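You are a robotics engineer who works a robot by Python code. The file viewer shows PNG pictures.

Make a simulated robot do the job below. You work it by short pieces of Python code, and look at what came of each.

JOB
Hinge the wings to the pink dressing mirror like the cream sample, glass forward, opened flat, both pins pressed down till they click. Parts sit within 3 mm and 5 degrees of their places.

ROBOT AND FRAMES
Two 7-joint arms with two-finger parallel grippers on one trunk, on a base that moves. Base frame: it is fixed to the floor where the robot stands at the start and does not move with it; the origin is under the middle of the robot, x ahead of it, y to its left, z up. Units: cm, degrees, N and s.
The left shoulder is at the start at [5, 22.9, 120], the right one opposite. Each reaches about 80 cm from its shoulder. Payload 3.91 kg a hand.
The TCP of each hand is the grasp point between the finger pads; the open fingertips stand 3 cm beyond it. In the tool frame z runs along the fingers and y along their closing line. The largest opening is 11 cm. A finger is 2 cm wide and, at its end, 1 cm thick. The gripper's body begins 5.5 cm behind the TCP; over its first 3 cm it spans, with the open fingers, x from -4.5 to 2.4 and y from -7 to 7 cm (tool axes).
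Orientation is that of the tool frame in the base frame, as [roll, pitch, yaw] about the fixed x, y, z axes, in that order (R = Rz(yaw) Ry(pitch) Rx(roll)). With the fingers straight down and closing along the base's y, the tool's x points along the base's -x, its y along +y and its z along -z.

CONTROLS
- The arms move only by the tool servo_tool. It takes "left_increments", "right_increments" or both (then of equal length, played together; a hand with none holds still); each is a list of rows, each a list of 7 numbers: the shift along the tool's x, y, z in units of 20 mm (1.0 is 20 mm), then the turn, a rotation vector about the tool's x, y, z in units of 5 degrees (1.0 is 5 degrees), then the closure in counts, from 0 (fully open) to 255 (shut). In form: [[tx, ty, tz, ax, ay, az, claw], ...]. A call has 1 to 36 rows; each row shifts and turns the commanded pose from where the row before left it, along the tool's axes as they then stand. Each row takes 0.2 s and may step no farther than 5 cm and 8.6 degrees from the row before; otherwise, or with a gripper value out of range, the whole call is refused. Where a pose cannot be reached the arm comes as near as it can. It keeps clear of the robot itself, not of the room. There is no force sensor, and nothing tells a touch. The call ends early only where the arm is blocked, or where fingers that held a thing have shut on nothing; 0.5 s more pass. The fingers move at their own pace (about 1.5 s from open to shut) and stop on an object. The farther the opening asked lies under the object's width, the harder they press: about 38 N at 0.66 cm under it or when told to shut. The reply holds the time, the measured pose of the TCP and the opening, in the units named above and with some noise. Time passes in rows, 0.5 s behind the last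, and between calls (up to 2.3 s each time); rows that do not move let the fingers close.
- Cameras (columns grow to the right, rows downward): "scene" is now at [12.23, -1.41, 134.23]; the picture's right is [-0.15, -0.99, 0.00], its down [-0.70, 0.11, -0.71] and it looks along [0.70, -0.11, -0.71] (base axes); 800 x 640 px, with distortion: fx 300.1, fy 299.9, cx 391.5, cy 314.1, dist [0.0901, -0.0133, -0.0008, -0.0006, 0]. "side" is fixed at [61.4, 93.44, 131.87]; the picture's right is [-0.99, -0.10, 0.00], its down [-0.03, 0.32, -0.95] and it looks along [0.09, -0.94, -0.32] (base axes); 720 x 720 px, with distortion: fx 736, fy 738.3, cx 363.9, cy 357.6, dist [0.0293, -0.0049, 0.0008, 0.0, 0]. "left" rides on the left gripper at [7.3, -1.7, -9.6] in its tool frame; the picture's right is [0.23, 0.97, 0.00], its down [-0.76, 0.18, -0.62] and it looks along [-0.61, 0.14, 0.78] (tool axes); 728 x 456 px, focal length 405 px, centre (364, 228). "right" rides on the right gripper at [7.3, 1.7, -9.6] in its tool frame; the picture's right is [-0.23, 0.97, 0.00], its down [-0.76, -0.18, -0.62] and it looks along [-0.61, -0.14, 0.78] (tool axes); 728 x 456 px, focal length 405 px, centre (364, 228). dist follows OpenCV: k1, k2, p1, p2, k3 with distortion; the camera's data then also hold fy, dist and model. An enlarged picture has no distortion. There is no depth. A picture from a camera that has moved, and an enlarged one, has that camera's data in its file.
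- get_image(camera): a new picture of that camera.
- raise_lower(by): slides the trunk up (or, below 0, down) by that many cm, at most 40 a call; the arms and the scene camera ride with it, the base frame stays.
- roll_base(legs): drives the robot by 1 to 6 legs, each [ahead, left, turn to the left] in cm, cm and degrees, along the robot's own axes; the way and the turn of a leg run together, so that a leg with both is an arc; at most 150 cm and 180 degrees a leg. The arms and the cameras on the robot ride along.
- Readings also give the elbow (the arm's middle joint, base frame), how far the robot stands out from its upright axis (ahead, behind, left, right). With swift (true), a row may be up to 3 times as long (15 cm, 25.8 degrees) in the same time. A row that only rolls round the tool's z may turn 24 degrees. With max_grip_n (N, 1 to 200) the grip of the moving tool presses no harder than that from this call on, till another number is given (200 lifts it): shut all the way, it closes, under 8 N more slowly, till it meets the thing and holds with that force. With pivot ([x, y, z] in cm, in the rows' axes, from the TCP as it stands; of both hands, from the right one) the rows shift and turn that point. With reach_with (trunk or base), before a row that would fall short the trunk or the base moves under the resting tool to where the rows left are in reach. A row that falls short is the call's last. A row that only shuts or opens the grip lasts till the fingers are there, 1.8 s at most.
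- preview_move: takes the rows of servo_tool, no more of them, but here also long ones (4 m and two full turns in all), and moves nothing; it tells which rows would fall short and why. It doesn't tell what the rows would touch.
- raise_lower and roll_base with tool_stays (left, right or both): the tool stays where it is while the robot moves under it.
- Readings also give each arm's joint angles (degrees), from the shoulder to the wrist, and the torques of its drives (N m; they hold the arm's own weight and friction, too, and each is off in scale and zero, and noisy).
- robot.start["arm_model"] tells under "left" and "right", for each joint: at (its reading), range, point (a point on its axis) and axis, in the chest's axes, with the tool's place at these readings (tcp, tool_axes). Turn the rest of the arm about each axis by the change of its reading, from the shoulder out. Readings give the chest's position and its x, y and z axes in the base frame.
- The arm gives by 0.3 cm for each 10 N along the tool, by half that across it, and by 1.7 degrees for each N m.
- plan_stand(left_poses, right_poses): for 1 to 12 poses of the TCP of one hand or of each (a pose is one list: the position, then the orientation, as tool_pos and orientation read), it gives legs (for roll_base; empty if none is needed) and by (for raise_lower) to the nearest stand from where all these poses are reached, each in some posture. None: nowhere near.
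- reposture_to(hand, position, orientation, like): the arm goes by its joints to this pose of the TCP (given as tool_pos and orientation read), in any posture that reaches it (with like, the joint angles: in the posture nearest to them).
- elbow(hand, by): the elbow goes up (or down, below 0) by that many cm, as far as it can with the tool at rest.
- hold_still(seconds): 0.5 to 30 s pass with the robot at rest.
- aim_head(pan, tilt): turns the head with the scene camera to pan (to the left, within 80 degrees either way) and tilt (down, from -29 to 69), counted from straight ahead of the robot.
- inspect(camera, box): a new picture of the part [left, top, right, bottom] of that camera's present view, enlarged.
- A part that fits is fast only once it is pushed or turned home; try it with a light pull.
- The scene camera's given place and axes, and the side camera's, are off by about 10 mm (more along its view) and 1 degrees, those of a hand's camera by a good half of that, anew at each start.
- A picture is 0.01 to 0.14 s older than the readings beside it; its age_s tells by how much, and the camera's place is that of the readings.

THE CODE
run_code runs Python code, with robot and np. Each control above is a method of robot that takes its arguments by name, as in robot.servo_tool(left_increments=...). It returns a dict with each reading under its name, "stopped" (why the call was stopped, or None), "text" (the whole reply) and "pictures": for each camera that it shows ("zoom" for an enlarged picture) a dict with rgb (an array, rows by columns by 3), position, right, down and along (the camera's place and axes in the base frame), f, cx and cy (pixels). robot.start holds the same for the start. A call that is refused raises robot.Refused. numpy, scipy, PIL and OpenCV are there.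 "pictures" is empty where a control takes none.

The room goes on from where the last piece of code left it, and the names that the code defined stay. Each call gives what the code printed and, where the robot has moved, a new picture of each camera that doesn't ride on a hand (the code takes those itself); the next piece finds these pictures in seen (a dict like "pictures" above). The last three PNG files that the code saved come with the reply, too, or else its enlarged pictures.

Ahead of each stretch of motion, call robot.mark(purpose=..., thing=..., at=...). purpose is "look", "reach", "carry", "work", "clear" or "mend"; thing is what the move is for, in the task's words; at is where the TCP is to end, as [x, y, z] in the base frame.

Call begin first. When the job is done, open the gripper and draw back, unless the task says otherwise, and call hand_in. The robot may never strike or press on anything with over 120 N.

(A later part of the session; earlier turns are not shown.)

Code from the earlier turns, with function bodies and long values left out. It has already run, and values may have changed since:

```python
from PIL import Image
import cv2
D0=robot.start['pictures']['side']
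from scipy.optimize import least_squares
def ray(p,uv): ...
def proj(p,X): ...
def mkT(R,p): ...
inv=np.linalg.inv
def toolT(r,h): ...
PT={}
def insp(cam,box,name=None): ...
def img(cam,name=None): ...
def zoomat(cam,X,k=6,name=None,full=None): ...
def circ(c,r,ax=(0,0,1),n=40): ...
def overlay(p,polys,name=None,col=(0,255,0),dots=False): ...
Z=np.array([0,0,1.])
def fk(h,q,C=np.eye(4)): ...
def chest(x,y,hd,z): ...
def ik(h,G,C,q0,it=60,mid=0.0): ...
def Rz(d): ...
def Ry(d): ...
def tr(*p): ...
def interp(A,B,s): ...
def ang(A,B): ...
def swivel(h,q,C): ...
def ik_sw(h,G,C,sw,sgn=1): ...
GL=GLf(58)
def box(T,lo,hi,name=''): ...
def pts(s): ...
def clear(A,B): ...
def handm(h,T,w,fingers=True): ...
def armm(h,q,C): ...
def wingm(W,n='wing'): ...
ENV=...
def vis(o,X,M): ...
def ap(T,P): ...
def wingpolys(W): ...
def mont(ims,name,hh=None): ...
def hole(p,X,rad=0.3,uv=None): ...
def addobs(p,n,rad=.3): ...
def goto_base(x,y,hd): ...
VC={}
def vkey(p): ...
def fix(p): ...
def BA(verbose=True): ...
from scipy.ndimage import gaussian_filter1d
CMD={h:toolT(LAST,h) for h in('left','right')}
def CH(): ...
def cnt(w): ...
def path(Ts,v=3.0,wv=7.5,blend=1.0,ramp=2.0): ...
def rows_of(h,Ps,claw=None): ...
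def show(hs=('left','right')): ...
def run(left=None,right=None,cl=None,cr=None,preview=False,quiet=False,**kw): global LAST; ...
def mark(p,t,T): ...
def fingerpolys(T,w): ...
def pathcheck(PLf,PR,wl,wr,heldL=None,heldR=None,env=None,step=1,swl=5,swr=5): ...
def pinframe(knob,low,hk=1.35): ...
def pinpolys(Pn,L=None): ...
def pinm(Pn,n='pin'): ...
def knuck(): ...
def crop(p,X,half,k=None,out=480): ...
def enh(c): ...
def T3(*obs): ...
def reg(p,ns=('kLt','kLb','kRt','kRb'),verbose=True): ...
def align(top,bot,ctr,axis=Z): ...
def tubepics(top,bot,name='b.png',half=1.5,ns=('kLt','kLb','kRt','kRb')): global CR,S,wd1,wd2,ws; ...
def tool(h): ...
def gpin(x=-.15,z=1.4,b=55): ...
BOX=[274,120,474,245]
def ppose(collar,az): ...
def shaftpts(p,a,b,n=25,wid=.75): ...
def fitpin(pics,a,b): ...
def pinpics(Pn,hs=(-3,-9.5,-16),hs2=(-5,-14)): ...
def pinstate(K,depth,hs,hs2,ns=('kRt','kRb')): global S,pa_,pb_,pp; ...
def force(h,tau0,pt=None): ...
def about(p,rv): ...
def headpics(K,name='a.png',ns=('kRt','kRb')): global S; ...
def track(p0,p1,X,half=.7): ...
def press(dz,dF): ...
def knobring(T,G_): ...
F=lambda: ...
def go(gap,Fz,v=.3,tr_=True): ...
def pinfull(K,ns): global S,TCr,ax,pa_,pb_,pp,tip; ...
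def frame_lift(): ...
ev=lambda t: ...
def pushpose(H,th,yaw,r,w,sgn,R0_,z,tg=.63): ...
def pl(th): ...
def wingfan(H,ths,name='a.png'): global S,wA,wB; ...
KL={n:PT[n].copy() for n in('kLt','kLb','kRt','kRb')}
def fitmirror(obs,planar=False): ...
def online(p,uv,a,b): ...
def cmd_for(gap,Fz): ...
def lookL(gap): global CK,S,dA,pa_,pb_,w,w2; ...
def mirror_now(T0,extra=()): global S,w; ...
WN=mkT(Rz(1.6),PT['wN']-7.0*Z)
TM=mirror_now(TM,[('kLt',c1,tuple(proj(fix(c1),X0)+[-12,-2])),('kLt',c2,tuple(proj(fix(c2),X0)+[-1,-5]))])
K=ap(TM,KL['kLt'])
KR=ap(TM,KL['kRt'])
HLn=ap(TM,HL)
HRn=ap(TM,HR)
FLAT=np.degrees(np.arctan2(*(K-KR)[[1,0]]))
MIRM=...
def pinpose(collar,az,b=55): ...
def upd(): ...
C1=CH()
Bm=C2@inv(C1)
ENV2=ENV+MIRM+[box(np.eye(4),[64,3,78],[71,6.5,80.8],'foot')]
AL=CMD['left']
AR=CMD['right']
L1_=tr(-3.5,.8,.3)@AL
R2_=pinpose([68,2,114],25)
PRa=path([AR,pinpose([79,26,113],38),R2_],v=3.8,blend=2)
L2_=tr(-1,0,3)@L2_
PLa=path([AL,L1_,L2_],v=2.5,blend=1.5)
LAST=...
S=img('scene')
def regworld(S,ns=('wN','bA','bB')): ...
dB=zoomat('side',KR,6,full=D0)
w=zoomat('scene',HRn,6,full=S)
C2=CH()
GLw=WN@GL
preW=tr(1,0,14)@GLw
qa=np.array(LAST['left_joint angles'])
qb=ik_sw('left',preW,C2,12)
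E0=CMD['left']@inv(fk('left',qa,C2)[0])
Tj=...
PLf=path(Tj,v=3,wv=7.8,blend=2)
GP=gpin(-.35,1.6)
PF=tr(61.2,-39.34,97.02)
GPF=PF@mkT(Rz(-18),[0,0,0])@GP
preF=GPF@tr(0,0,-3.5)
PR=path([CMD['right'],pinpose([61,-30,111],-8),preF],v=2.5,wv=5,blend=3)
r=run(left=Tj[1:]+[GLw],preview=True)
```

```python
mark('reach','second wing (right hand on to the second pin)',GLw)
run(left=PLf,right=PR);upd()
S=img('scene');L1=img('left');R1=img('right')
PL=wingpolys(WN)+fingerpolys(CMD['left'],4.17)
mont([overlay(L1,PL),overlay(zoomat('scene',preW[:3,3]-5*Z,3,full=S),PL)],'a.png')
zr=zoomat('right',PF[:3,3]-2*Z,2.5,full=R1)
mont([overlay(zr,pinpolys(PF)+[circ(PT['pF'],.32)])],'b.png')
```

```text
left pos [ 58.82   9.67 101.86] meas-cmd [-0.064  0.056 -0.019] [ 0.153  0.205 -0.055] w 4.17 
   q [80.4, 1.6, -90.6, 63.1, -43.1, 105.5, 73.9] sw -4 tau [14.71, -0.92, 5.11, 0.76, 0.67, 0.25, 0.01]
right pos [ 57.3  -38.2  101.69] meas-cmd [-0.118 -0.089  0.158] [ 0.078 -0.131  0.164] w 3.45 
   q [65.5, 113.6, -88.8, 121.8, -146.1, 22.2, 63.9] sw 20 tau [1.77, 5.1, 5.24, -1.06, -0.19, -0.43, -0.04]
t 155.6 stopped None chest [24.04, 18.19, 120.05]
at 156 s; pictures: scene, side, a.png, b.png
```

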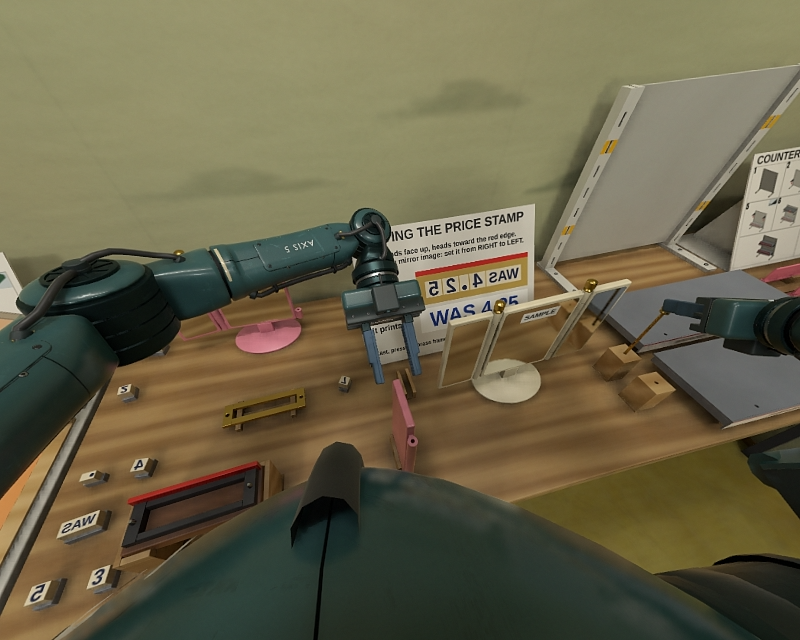

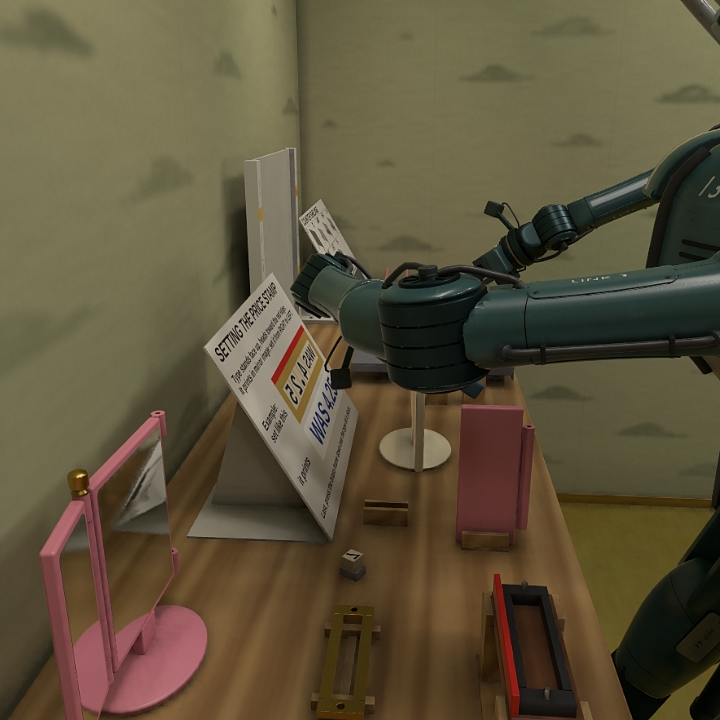

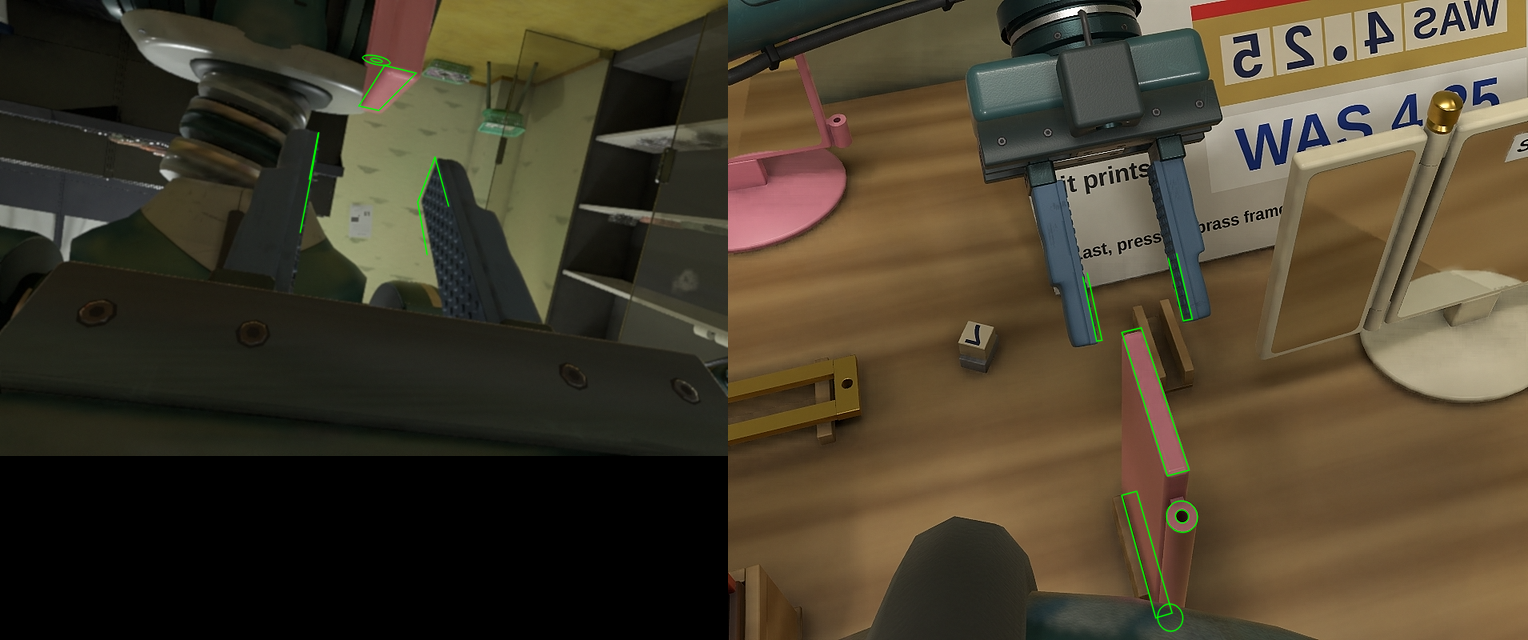

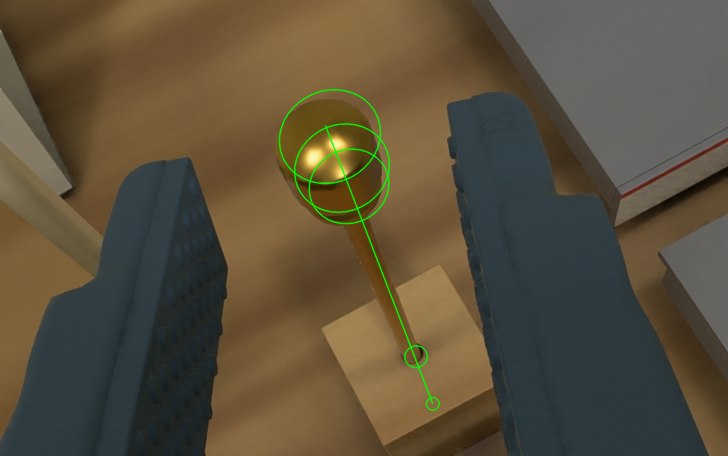

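```python
f18=ev(-18);lean=about(PF[:3,3]-14*Z,-.7*np.cross(Z,f18))
GPFl=tr(.04*ev(72))@lean@GPF
PLf=path([CMD['left'],GLw],v=2.2);PR=path([CMD['right'],GPFl],v=1.0)
run(left=PLf,right=PR);gg=insp('right',BOX)
if not LAST['stopped']:
    run(left=[GLw],right=[GPFl],cl=255,cr=255,max_grip_n=32,quiet=True);print(LAST['left_gripper_width'],LAST['right_gripper_width']);g1=insp('right',BOX)
    print(tool('right')[:3,3]-GPFl[:3,3],tool('left')[:3,3]-GLw[:3,3])
    if 1<LAST['left_gripper_width']<1.3 and 1.3<LAST['right_gripper_width']<1.7:
        mark('carry','second wing and second pin',mkT(Rz(185),HRn)@GL)
        run(left=path([GLw,tr(0,0,5)@GLw],v=.8),right=path([GPFl,tr(0,0,.3)@GPF],v=.15)+path([tr(0,0,.3)@GPF,tr(0,0,8.5)@GPF],v=.6))
upd();Pn=CMD['right']@inv(GP);Wn=CMD['left']@inv(GL);S=img('scene')
mont([np.asarray(x['rgb'])[:,150:600] for x in(gg,g1,insp('right',BOX))],'a.png')
mont([overlay(zoomat('scene',ap(Pn,[0,0,-10]),4,full=S),pinpolys(Pn),dots=True),overlay(zoomat('side',Wn[:3,3]+[4,0,0],3,full=D0),wingpolys(Wn))],'b.png')
```

```text
left pos [57.9   9.71 87.63] meas-cmd [ 0.016  0.096 -0.249] [-0.05  -0.101 -0.115] w 4.17 
   q [67.7, -4.3, -98.0, 48.4, -53.0, 101.0, 59.0] sw -4 tau [14.01, -2.46, 3.9, 1.14, 0.45, 0.49, -0.02]
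right pos [ 59.96 -39.03  99.57] meas-cmd [-0.005 -0.133  0.06 ] [-0.184  0.165 -0.13 ] w 3.45 
   q [69.2, 107.4, -93.5, 116.7, -152.3, 23.3, 68.5] sw 18 tau [2.98, 4.92, 5.2, -0.64, -0.19, -0.35, 0.05]
t 157.8 stopped None chest [24.04, 18.18, 120.05]
1.15 1.47
[-0.158 -0.064 -0.13 ] [ 0.214 -0.148 -0.168]
left pos [57.95  9.59 92.68] meas-cmd [ 0.066 -0.024 -0.199] [-0.048 -0.201 -0.015] w 1.15 
   q [72.2, -0.7, -95.2, 57.4, -50.1, 101.3, 65.8] sw -4 tau [14.83, -1.65, 5.03, 1.01, 0.84, 0.38, 0.03]
right pos [ 59.89 -38.95 107.99] meas-cmd [-0.254  0.047 -0.034] [-0.352  0.219 -0.373] w 1.47 
   q [60.9, 112.6, -71.8, 119.4, -122.6, 29.4, 46.4] sw 14 tau [2.42, 6.68, 6.27, -1.53, -0.16, -0.67, 0.01]
t 163.6 stopped None chest [24.05, 18.18, 120.05]
at 164 s; pictures: scene, side, a.png, b.png
```

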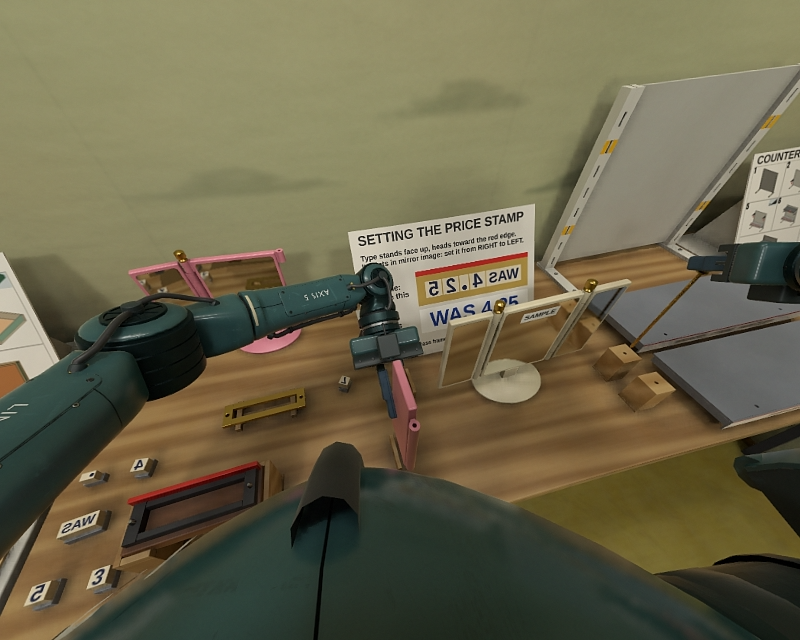

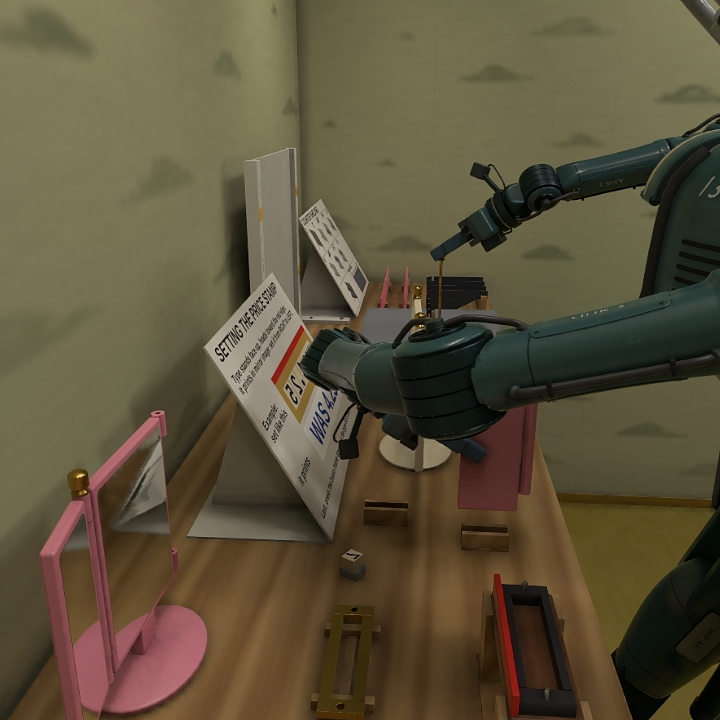

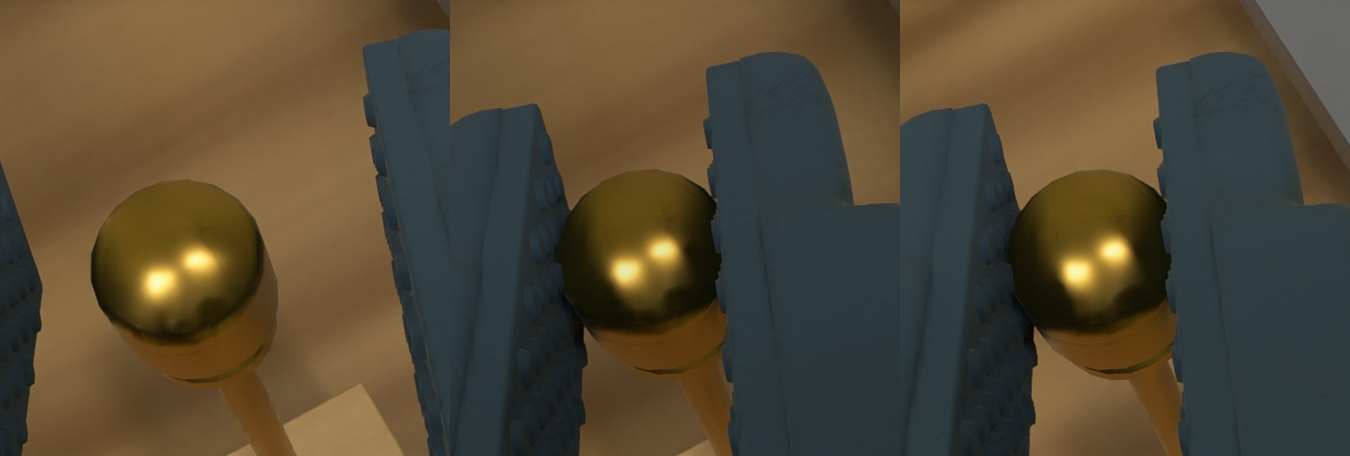

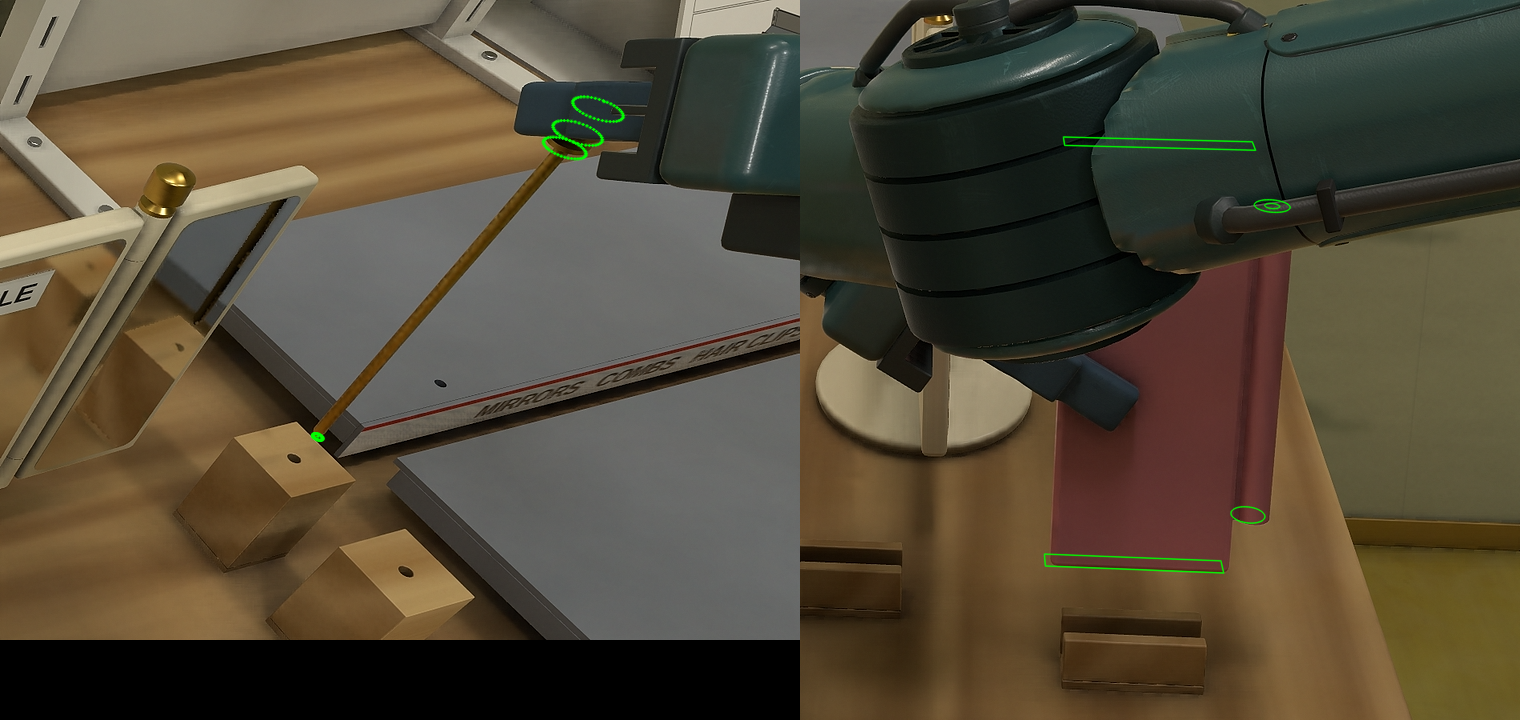

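```python
C2=CH();AZ=180
ENV2=ENV+MIRM+[box(np.eye(4),[64,3,78],[71,6.5,80.8],'foot'),box(np.eye(4),[51,8,78],[58,11.5,80.8],'foot2'),box(C2,[-15,-16,-32],[16,16,8],'chest')]
UR=mkT(Rz(AZ),HRn);qa=np.array(LAST['left_joint angles'])
Tq=tr(0,0,5)@mkT(Rz(AZ-25),HRn+[-9,0,0])@GL
for sg,T1 in((-1,Tq),(1,tr(0,0,5)@UR@tr(7,0,0)@GL)):
    qb=ik_sw('left',T1,C2,0 if sg<0 else 20,sg);print(qa,qb.round(),ik_sw('left',UR@GL,C2,0 if sg<0 else 20,sg).round())
    for s in np.linspace(0,1,11):
        q=qa+(qb-qa)*s;T=fk('left',q,C2)[0];U=T@inv(GL)
        print(T[:3,3].round(1),U[:3,2].round(2),clear(handm('left',T,1.2)+armm('left',q,C2)[1:],ENV2),clear(wingm(U),ENV2))
```

```text
[ 72.2  -0.7 -95.2  57.4 -50.1 101.3  65.8] [ 69.  57. -93. 126.  11. -52.  77.] [ 71.  33. -99. 101.   9. -71.  97.]
[57.9  9.6 92.8] [-0.  0.  1.] (3.9, 'left rail', 'sample') (2.5, 'wing', 'foot2')
[58.3  7.2 93.1] [-0.02  0.15  0.99] (3.3, 'left rail', 'sample') (3.4, 'wing', 'foot2')
[59.6  5.3 94.4] [-0.05  0.26  0.96] (3.6, 'left rail', 'sample') (3.7, 'wing', 'sample')
[61.8  4.3 96.1] [-0.09  0.33  0.94] (1.7, 'left tip', 'sample') (0.8, 'wing', 'sample')
[64.6  4.4 97.9] [-0.14  0.37  0.92] (1.2, 'left tip', 'sample') (-0.7, 'wing', 'sample')
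[67.8  5.7 99.4] [-0.18  0.37  0.91] (3.5, 'left tip', 'sample') (0.7, 'wing tube', 'sample')
[ 70.9   8.4 100.2] [-0.2   0.33  0.92] (7.5, 'left tip', 'sample') (6.4, 'wing tube', 'sample')
[ 73.5  12.3 100.3] [-0.2   0.27  0.94] (8.5, 'left tip', 'sign') (4.4, 'wing', 'sign')
[75.  17.2 99.7] [-0.17  0.19  0.97] (7.9, 'left cam', 'stamp') (1.0, 'wing', 'sign')
[75.2 22.9 98.6] [-0.1   0.1   0.99] (5.8, 'left cam', 'stamp') (4.9, 'wing tube', 'sign')
[73.8 29.  97.3] [-0. -0.  1.] (4.5, 'left cam', 'stamp') (7.6, 'wing tube', 'mirror')
[ 72.2  -0.7 -95.2  57.4 -50.1 101.3  65.8] [  95.   30. -121.  120. -160.   81.  -64.] [  87.   27. -120.  101. -164.   68.  -67.]
[57.9  9.6 92.8] [-0.  0.  1.] (3.9, 'left rail', 'sample') (2.5, 'wing', 'foot2')
[59.6 12.8 90.4] [-0.2   0.12  0.97] (5.3, 'left cam', 'sign') (0.3, 'wing', 'foot2')
[61.9 15.9 88.7] [-0.31  0.27  0.91] (4.6, 'left cam', 'sign') (-1.0, 'wing', 'table')
[64.5 18.9 87.8] [-0.34  0.41  0.85] (4.2, 'left cam', 'sign') (-2.0, 'wing', 'table')
[67.3 21.5 87.6] [-0.3   0.52  0.8 ] (4.7, 'left tip', 'brass') (-1.7, 'wing', 'table')
[69.9 23.6 88. ] [-0.2   0.58  0.79] (4.7, 'left tip', 'brass') (-2.0, 'wing', 'table')
[72.2 25.2 89.1] [-0.07  0.57  0.82] (5.7, 'left tip', 'brass') (-0.7, 'wing', 'table')
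[74.  26.1 90.7] [0.04 0.5  0.87] (7.3, 'left tip', 'brass') (1.2, 'wing', 'table')
[75.2 26.4 92.7] [0.1  0.36 0.93] (9.3, 'left body', 'stamp') (3.5, 'wing', 'table')
[75.5 26.2 94.9] [0.09 0.18 0.98] (8.4, 'left cam', 'stamp') (4.9, 'wing tube', 'mirror')
[75.1 25.6 97.3] [-0.  0.  1.] (5.3, 'left cam', 'stamp') (5.8, 'wing tube', 'mirror')
at 164 s; pictures: none, as the robot has not moved
```

```python
A=CMD['left']
def lp(az,p,tilt=0): return mkT(Rz(az)@Ry(tilt)@GL[:3,:3],p)
Lp=UR@tr(3,0,0)@GL
Ts=[A,lp(25,[58.5,14,99],3),lp(65,[62,20,102],10),lp(110,[67,25,101],13),lp(150,[73,27,97],6),tr(0,0,.8)@UR@tr(6,0,0)@GL,Lp]
PLf=path(Ts,v=2.0,wv=7,blend=2.5)
q=qa.copy()
for i,T in enumerate(PLf):
    q,e=ik('left',T,C2,q,it=10)
    if i%3==0 or i==len(PLf)-1: print(i,q.round(),'sw %.0f'%swivel('left',q,C2),clear(handm('left',T,1.2)+armm('left',q,C2)[1:],ENV2),clear(wingm(T@inv(GL)),ENV2))
r=run(left=PLf,preview=True);r=run(left=PLf[1::2]+[UR@GL],preview=True)
```

```text
0 [ 74.   1. -97.  59. -47.  99.  66.] sw -2 (4.3, 'left rail', 'sample') (2.9, 'wing', 'foot2')
3 [ 76.  17. -94.  77. -41.  87.  79.] sw -2 (8.8, 'left rail', 'sample') (7.0, 'wing', 'foot2')
6 [ 75.  32. -90.  92. -38.  73.  89.] sw -3 (10.5, 'left cam', 'stamp') (10.2, 'wing', 'foot2')
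9 [ 73.  46. -88. 103. -36.  57.  95.] sw -2 (9.2, 'left cam', 'stamp') (10.4, 'wing', 'stamp')
12 [ 70.  58. -88. 112. -37.  38. 101.] sw -0 (7.1, 'left cam', 'stamp') (10.0, 'wing', 'stamp')
15 [ 71.  65. -94. 120. -43.  16. 111.] sw 4 (5.3, 'left cam', 'stamp') (10.8, 'wing', 'stamp')
18 [  99.   60. -130.  126.  -40.  -16.  121.] sw 21 (4.0, 'left cam', 'stamp') (9.8, 'wing tube', 'sign')
21 [  95.   53. -128.  127.  -14.  -41.  107.] sw 21 (2.9, 'left cam', 'stamp') (8.2, 'wing', 'brass')
24 [  91.   41. -124.  122.    1.  -64.  110.] sw 19 (3.1, 'left cam', 'stamp') (5.9, 'wing', 'brass')
27 [  86.   30. -119.  111.   13.  -76.  114.] sw 16 (5.7, 'left cam', 'stamp') (3.6, 'wing tube', 'mirror')
29 [  86.   29. -119.  107.   14.  -73.  113.] sw 17 (7.4, 'left cam', 'stamp') (1.8, 'wing tube', 'mirror')
30 rows: every row is in reach
16 rows: every row is in reach
at 164 s; pictures: scene, side
```

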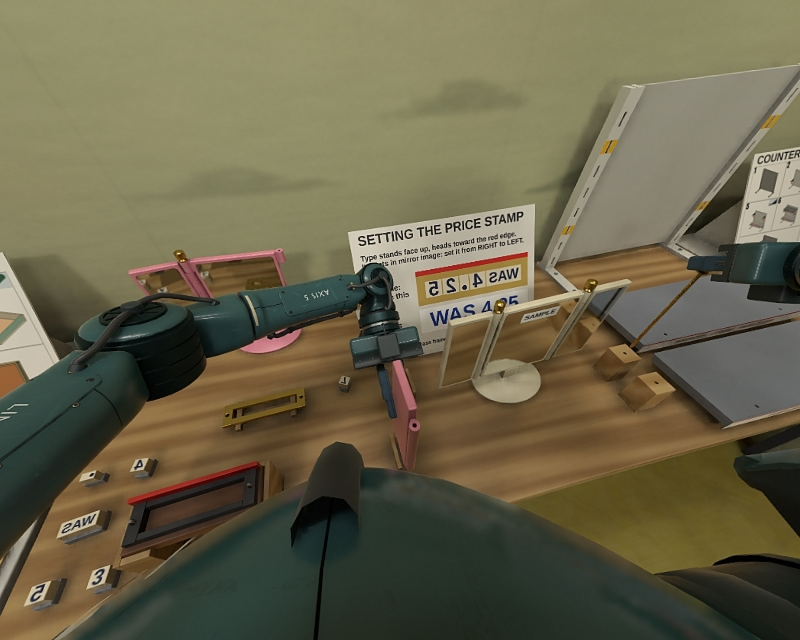

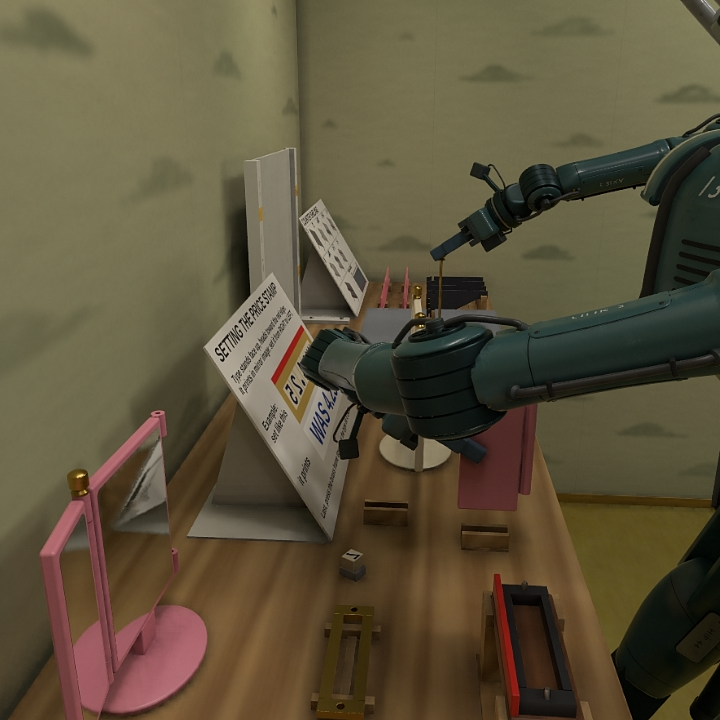

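```python
bestp=None
for tl in(14,18,22,26):
    Ts=[A,lp(25,[59,14,99],tl*.25),lp(65,[64,20,103],tl*.75),lp(108,[70,25,104],tl),lp(150,[75,27,99],tl*.4),tr(0,0,1.2)@UR@tr(5.5,0,0)@GL,Lp]
    Pp=path(Ts,v=2.0,wv=6.8,blend=2.5);q=qa.copy();qs=[]
    for T in Pp: q,e=ik('left',T,C2,q,it=10);qs.append(q)
    m=np.abs(np.diff(qs,axis=0)[:,[0,2,4,6]]).max();print(tl,len(Pp),m,q.round())
    if bestp is None or m<bestp[0]: bestp=(m,Pp)
PLf=bestp[1]
AR=CMD['right'];PAZ=55
Tg=ppose(KR+(18.5+1.3)*Z,PAZ)
PR=path([AR,ppose([60.3,-39.5,116],-16),ppose([60.5,-34,126],-8),ppose([72,-4,126],25),ppose(KR+[-3,-4.5,22.5],PAZ),Tg],v=3.0,wv=5,blend=2.5,ramp=3)
PR=[AR]*(36-len(PR))+PR
res=pathcheck(PLf,PR,1.2,1.5,heldL=lambda T:wingm(T@inv(GL),'held'),heldR=lambda T:pinm(T@inv(GP),'heldpin'),env=ENV2[:-1],swr=-20)
print(min(clear(pinm(T@inv(GP)),ENV2[2:6]) for T in PR),min(clear(handm('left',T,1.2),ENV2) for T in PLf))
r=run(left=PLf,right=PR,preview=True)
```

```text
14 31 17.248935689185856 [  87.   28. -121.  107.   14.  -73.  115.]
18 31 13.43097661666583 [  87.   29. -121.  107.   14.  -73.  115.]
22 31 9.766132271327905 [  78.   32. -109.  107.   11.  -75.  106.]
26 32 5.8502125925438975 [ 64.  35. -92. 107.   5. -77.  93.]
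32 36 [(3.6, 'held', 'heldpin shaft', 33), (1.8, 'held tube', 'mirror', 31), (1.4, 'heldpin shaft', 'mirror', 35)]
(3.2, 'pin shaft', 'samplepin') (4.3, 'left rail', 'sample')
36 rows: every row is in reach
at 164 s; pictures: scene, side
```

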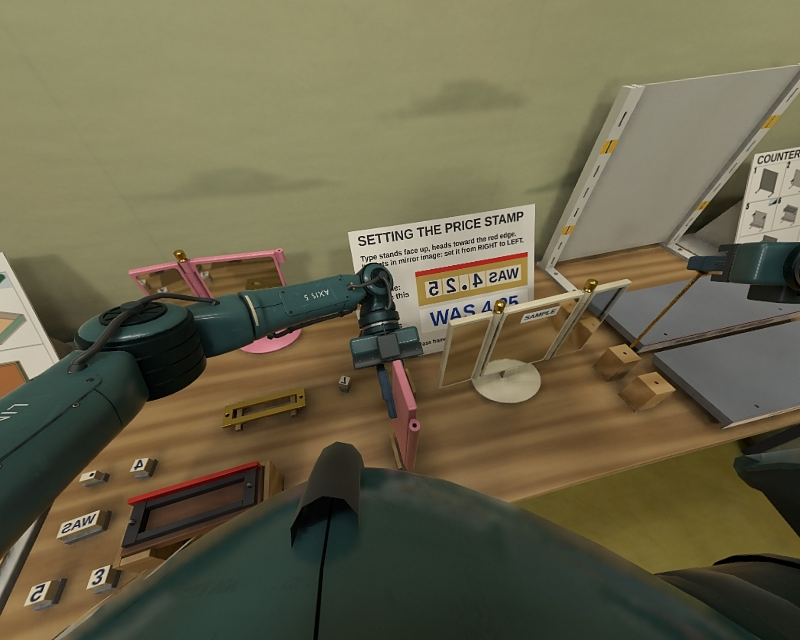

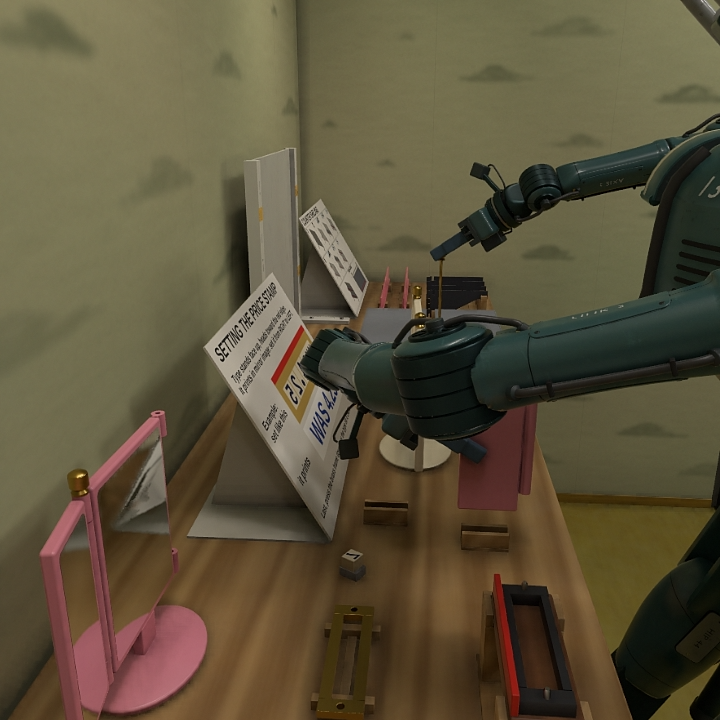

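```python
import inspect as _i
print(np.round(tool('left'),2)); print(np.round(tool('right'),2))
print(len(PLf),len(PR))
```

```text
[[ 0.53  0.03 -0.85 58.02]
 [ 0.02 -1.   -0.02  9.5 ]
 [-0.85 -0.   -0.53 92.9 ]
 [ 0.    0.    0.    1.  ]]
[[  0.55  -0.32   0.78  60.12]
 [ -0.18  -0.95  -0.26 -38.83]
 [  0.82   0.01  -0.57 107.89]
 [  0.     0.     0.     1.  ]]
32 36
at 164 s; pictures: none, as the robot has not moved
```

```python
mark('carry','second wing',Lp)
run(left=PLf,right=PR)
upd()
print(np.round(tool('left'),3));print(np.round(tool('right'),3))
Lc=img('left');Rc=img('right')
mont([np.asarray(Lc['rgb']),np.asarray(Rc['rgb'])],'a.png')
```

```text
left pos [78.93 25.8  92.12] meas-cmd [-0.127  0.156 -0.176] [-0.481  0.296  0.138] w 1.15 
   q [64.4, 34.8, -93.1, 107.4, 5.3, -76.5, 94.1] sw -7 tau [13.51, 0.81, 6.19, 2.52, -1.17, -0.03, 0.01]
right pos [ 89.21  24.47 124.43] meas-cmd [-0.218 -0.265  0.303] [ 0.214  0.13  -0.072] w 1.47 
   q [90.9, -5.7, -48.1, 44.8, -106.1, 65.8, -16.6] sw -39 tau [17.41, 1.58, 3.2, 2.4, 0.26, -1.05, 0.04]
t 171.0 stopped None chest [24.06, 18.19, 120.09]
[[-0.533 -0.003  0.846 79.121]
 [-0.01   1.    -0.002 25.65 ]
 [-0.846 -0.009 -0.533 92.291]
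 [ 0.     0.     0.     1.   ]]
[[  0.332   0.818   0.47   89.315]
 [  0.467  -0.576   0.671  24.642]
 [  0.82   -0.003  -0.573 124.273]
 [  0.      0.      0.      1.   ]]
at 171 s; pictures: scene, side, a.png
```

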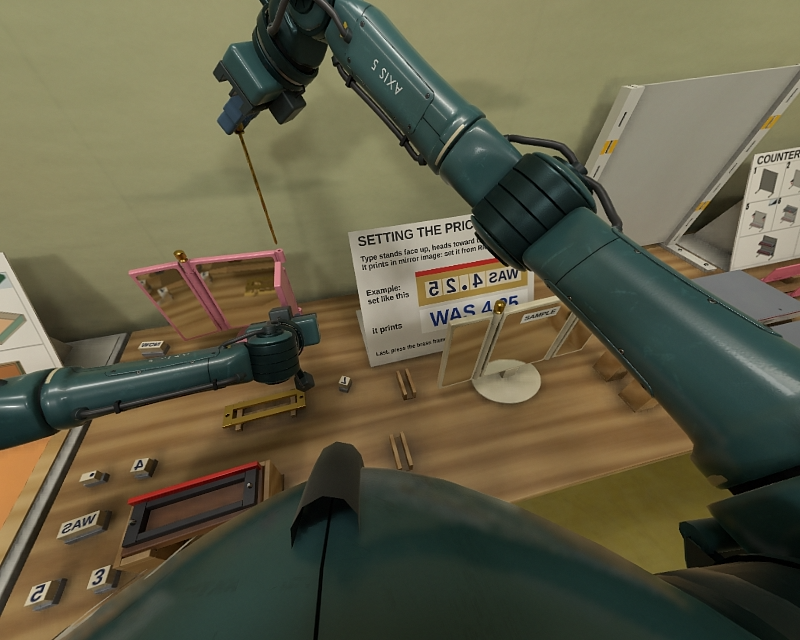

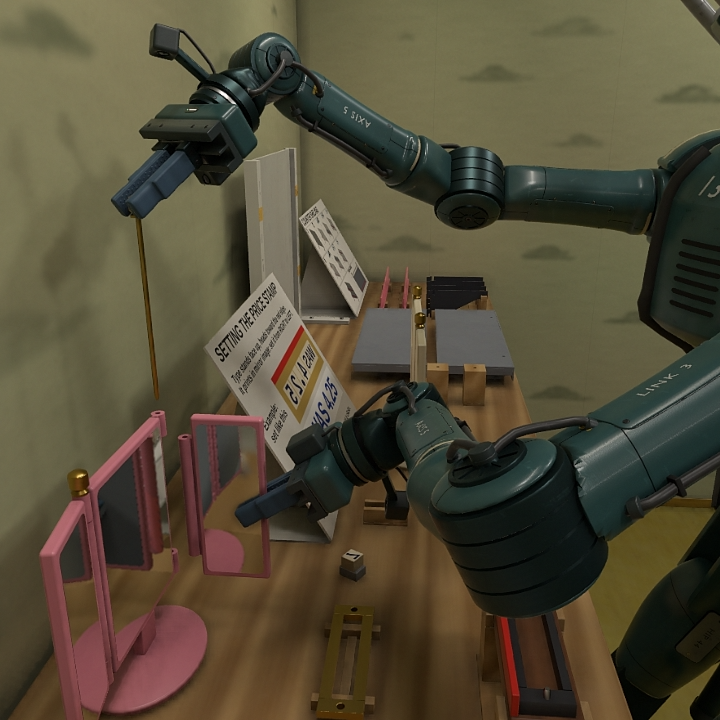

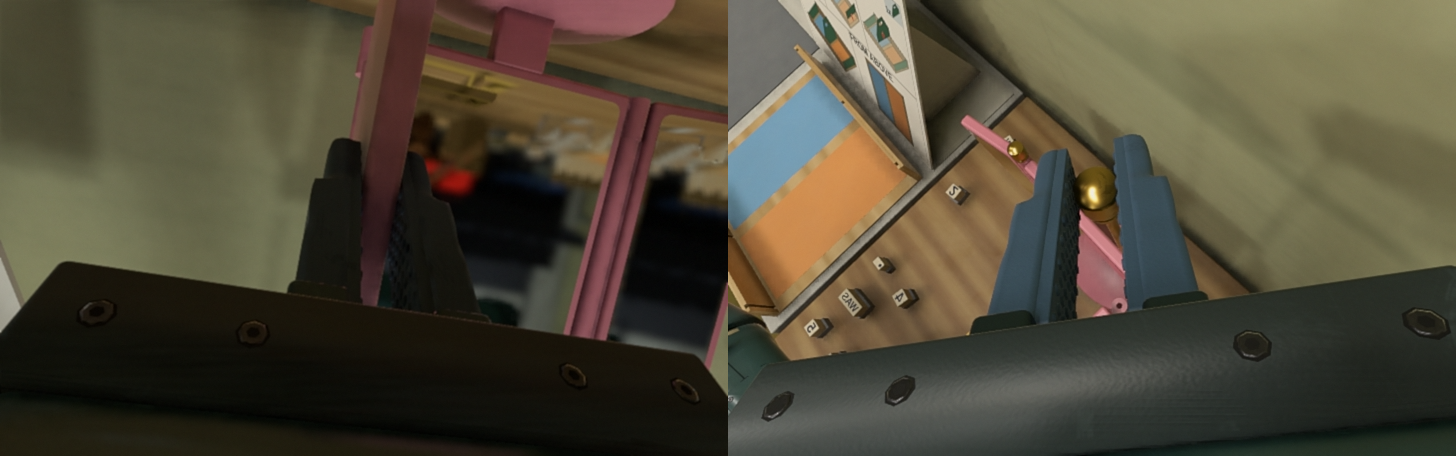

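```python
for n in ('kLt','kLb','kRt','kRb'): PT[n]=ap(TM,KL[n]);print(n,PT[n])
HL=HLn.copy();HR=HRn.copy();KLtop=K.copy()
U=tool('left')@inv(GL);top=ap(U,[0,0,7.015]);bot=ap(U,[0,0,-7.015]);print(top,bot)
S=img('scene');print(vkey(S) in VC)
VC.setdefault(vkey(S),np.array([-0.033,0.007,-0.021,0.037,0.015,0.044]))
ws=zoomat('scene',HR+3*Z,6,full=S);wd1=zoomat('side',top,6,full=D0);wd2=zoomat('side',bot,6,full=D0)
PL=[circ(top,.7),circ(top,.29,n=20),circ(bot,.7),circ(PT['kRt'],.7),circ(PT['kRt'],.29,n=20),circ(PT['kRb'],.7),circ(PT['kRb'],.29,n=20)]
mont([overlay(ws,PL,dots=True)],'a.png');mont([overlay(wd1,PL,dots=True),overlay(wd2,PL,dots=True)],'b.png')
```

```text
kLt [ 90.258  42.399 101.813]
kLb [90.27  42.41  85.245]
kRt [ 90.065  25.645 101.822]
kRb [90.049 25.643 85.25 ]
[87.147 25.742 99.277] [87.096 25.612 85.247]
False
at 171 s; pictures: a.png, b.png
```

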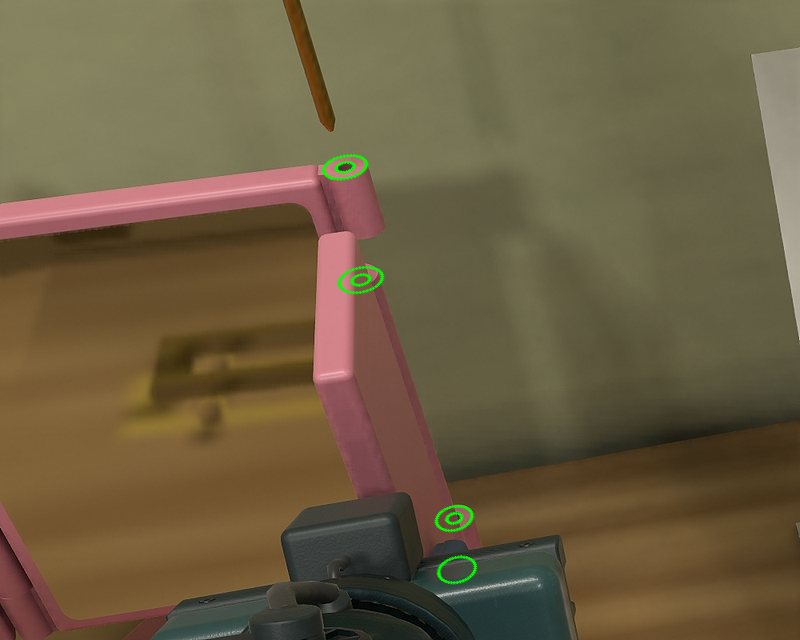

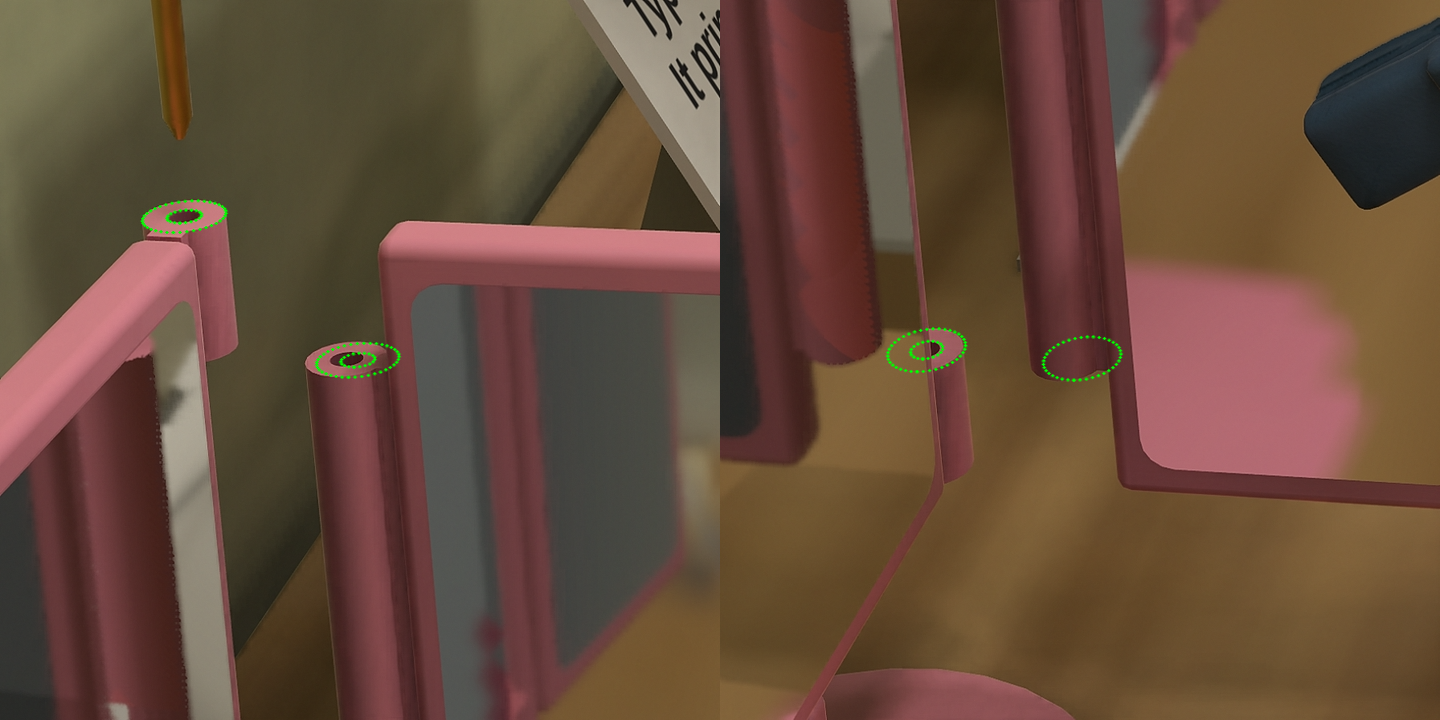

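```python
print('hole scene',np.array(hole(ws,PT['kRt']))-proj(fix(ws),PT['kRt']),'side',np.array(hole(wd1,PT['kRt']))-proj(fix(wd1),PT['kRt']))
CR=[crop(ws,top,2.),crop(ws,top-5*Z,2.),crop(ws,top-10.5*Z,2.),crop(wd1,top+[.15,0,0],1.2),crop(wd2,bot+[.15,0,0],1.2),crop(wd2,PT['kRb'],1.2)]
ims=[np.asarray(enh(c)['rgb']) for c in CR]
Image.fromarray(np.vstack([np.hstack(ims[:3]),np.hstack(ims[3:])])).save('a.png')
lz=zoomat('left',PT['kRb'],3);mont([overlay(lz,PL,dots=True)],'b.png')
```

```text
hole scene [ 0.84  -0.365] side [-0.405 -0.464]
at 171 s; pictures: a.png, b.png
```

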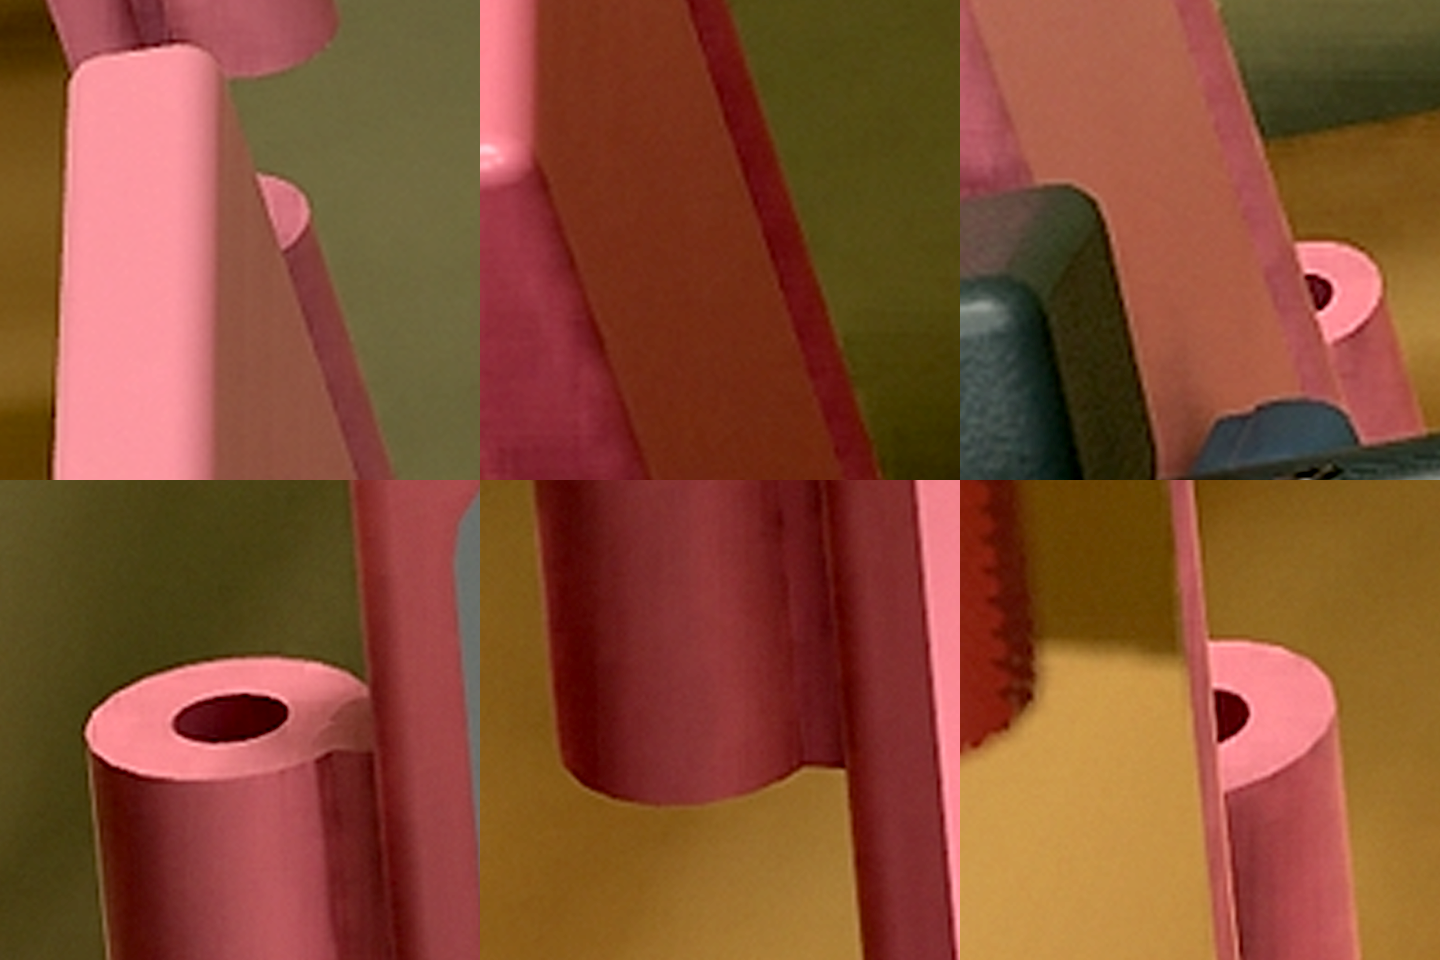

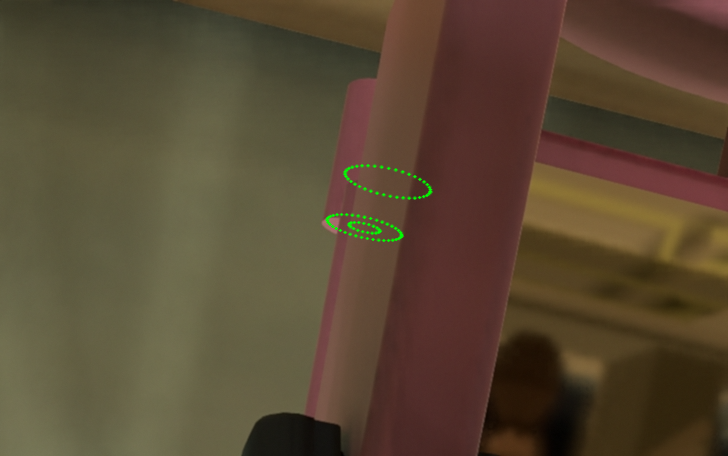

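```python
def edge1(p,u,nr,half,d=None,nd=2):
    im=np.asarray(p['rgb']).astype('f4');sc=im[...,0]-im[...,1]*1.0+ (im[...,2]-im[...,1])*.8   # pinkness
    t=np.arange(-half,half,.25);d=np.array([-nr[1],nr[0]])
    G=u+t[:,None,None]*nr+np.arange(-nd,nd+1)[None,:,None]*d
    pr=cv2.remap(sc,G[...,0].astype('f4'),G[...,1].astype('f4'),cv2.INTER_LINEAR).mean(1);g=-np.gradient(gaussian_filter1d(pr,3));i=g.argmax()
    return u+nr*t[i],g[i]
def silpts(p,a,b,side,n=20,r=.7,wid=.3):
    q=fix(p);H,W=p['rgb'].shape[:2];ax=(a-b)/np.linalg.norm(a-b);out=[]
    for X in np.linspace(a,b,n):
        v=X-q['position'];e=np.cross(v,ax);e/=np.linalg.norm(e);e*=np.sign(e@q['right'])*side
        u=proj(q,X+r*e);nr=u-proj(q,X);s=np.linalg.norm(nr)/r;nr/=np.linalg.norm(nr)
        if not(15<u[0]<W-15 and 15<u[1]<H-15): continue
        uv,g=edge1(p,u,nr,wid*s);out.append((p,uv,side,g))
    return out
def silres(ob,a,b):
    ax=(a-b)/np.linalg.norm(a-b);R=[]
    for p,uv,side,g in ob:
        o,r=ray(fix(p),uv);n=np.cross(ax,r);n/=np.linalg.norm(n);R.append(abs((a-o)@n))
    return np.array(R)
reg(ws,('kRt',))
kt,kb=PT['kRt'],PT['kRb']
for nm,ob in(('scene top kn',silpts(ws,kt-.5*Z,kt-2.1*Z,1,8)),('scene bot kn',silpts(ws,kb-.5*Z,kb-1.5*Z,1,6)),('side top kn',silpts(wd1,kt-.5*Z,kt-2.1*Z,1,8)),('side bot kn',silpts(wd2,kb-.5*Z,kb-2*Z,1,8))):
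    print(nm,silres(ob,kt,kb).round(3))
t0=top+[.17,0,0];b0=bot+[.22,0,0];f=lambda s:t0+(b0-t0)*s/14.03
OB=[silpts(ws,f(.5),f(9),1),silpts(wd1,f(.5),f(6),-1,12),silpts(wd2,f(8),f(13.5),-1,12)]
for ob in OB: print(silres(ob,t0,b0).round(3))
print(hole(wd1,t0))
```

```text
reg [-0.02  -0.019 -0.011  0.015 -0.017  0.002] [-0.017 -0.016]
scene top kn [0.693 0.685 0.686 0.687 0.688 0.688 0.689 0.69 ]
scene bot kn [0.701 0.702 0.702 0.703 0.694 0.704]
side top kn [0.692 0.696 0.696 0.696 0.696 0.692 0.692 0.692]
side bot kn [0.654 0.654 0.654 0.649 0.649 0.654 0.649 0.649]
[0.538 0.538 0.539 0.54  0.54  0.541 0.534 0.543 0.535 0.544 0.545 0.537 0.538 0.538 0.539 0.54  0.54  0.541 0.542 0.543]
[0.725 0.726 0.726 0.727 0.728 0.72  0.72  0.721 0.709 0.714 0.727 0.715]
[0.714 0.723 0.719 0.72  0.729 0.73  0.722 0.727 0.727 0.732 0.738 0.734]
(np.float64(361.19104271638713), np.float64(368.77451991148547))
at 171 s; pictures: none, as the robot has not moved
```

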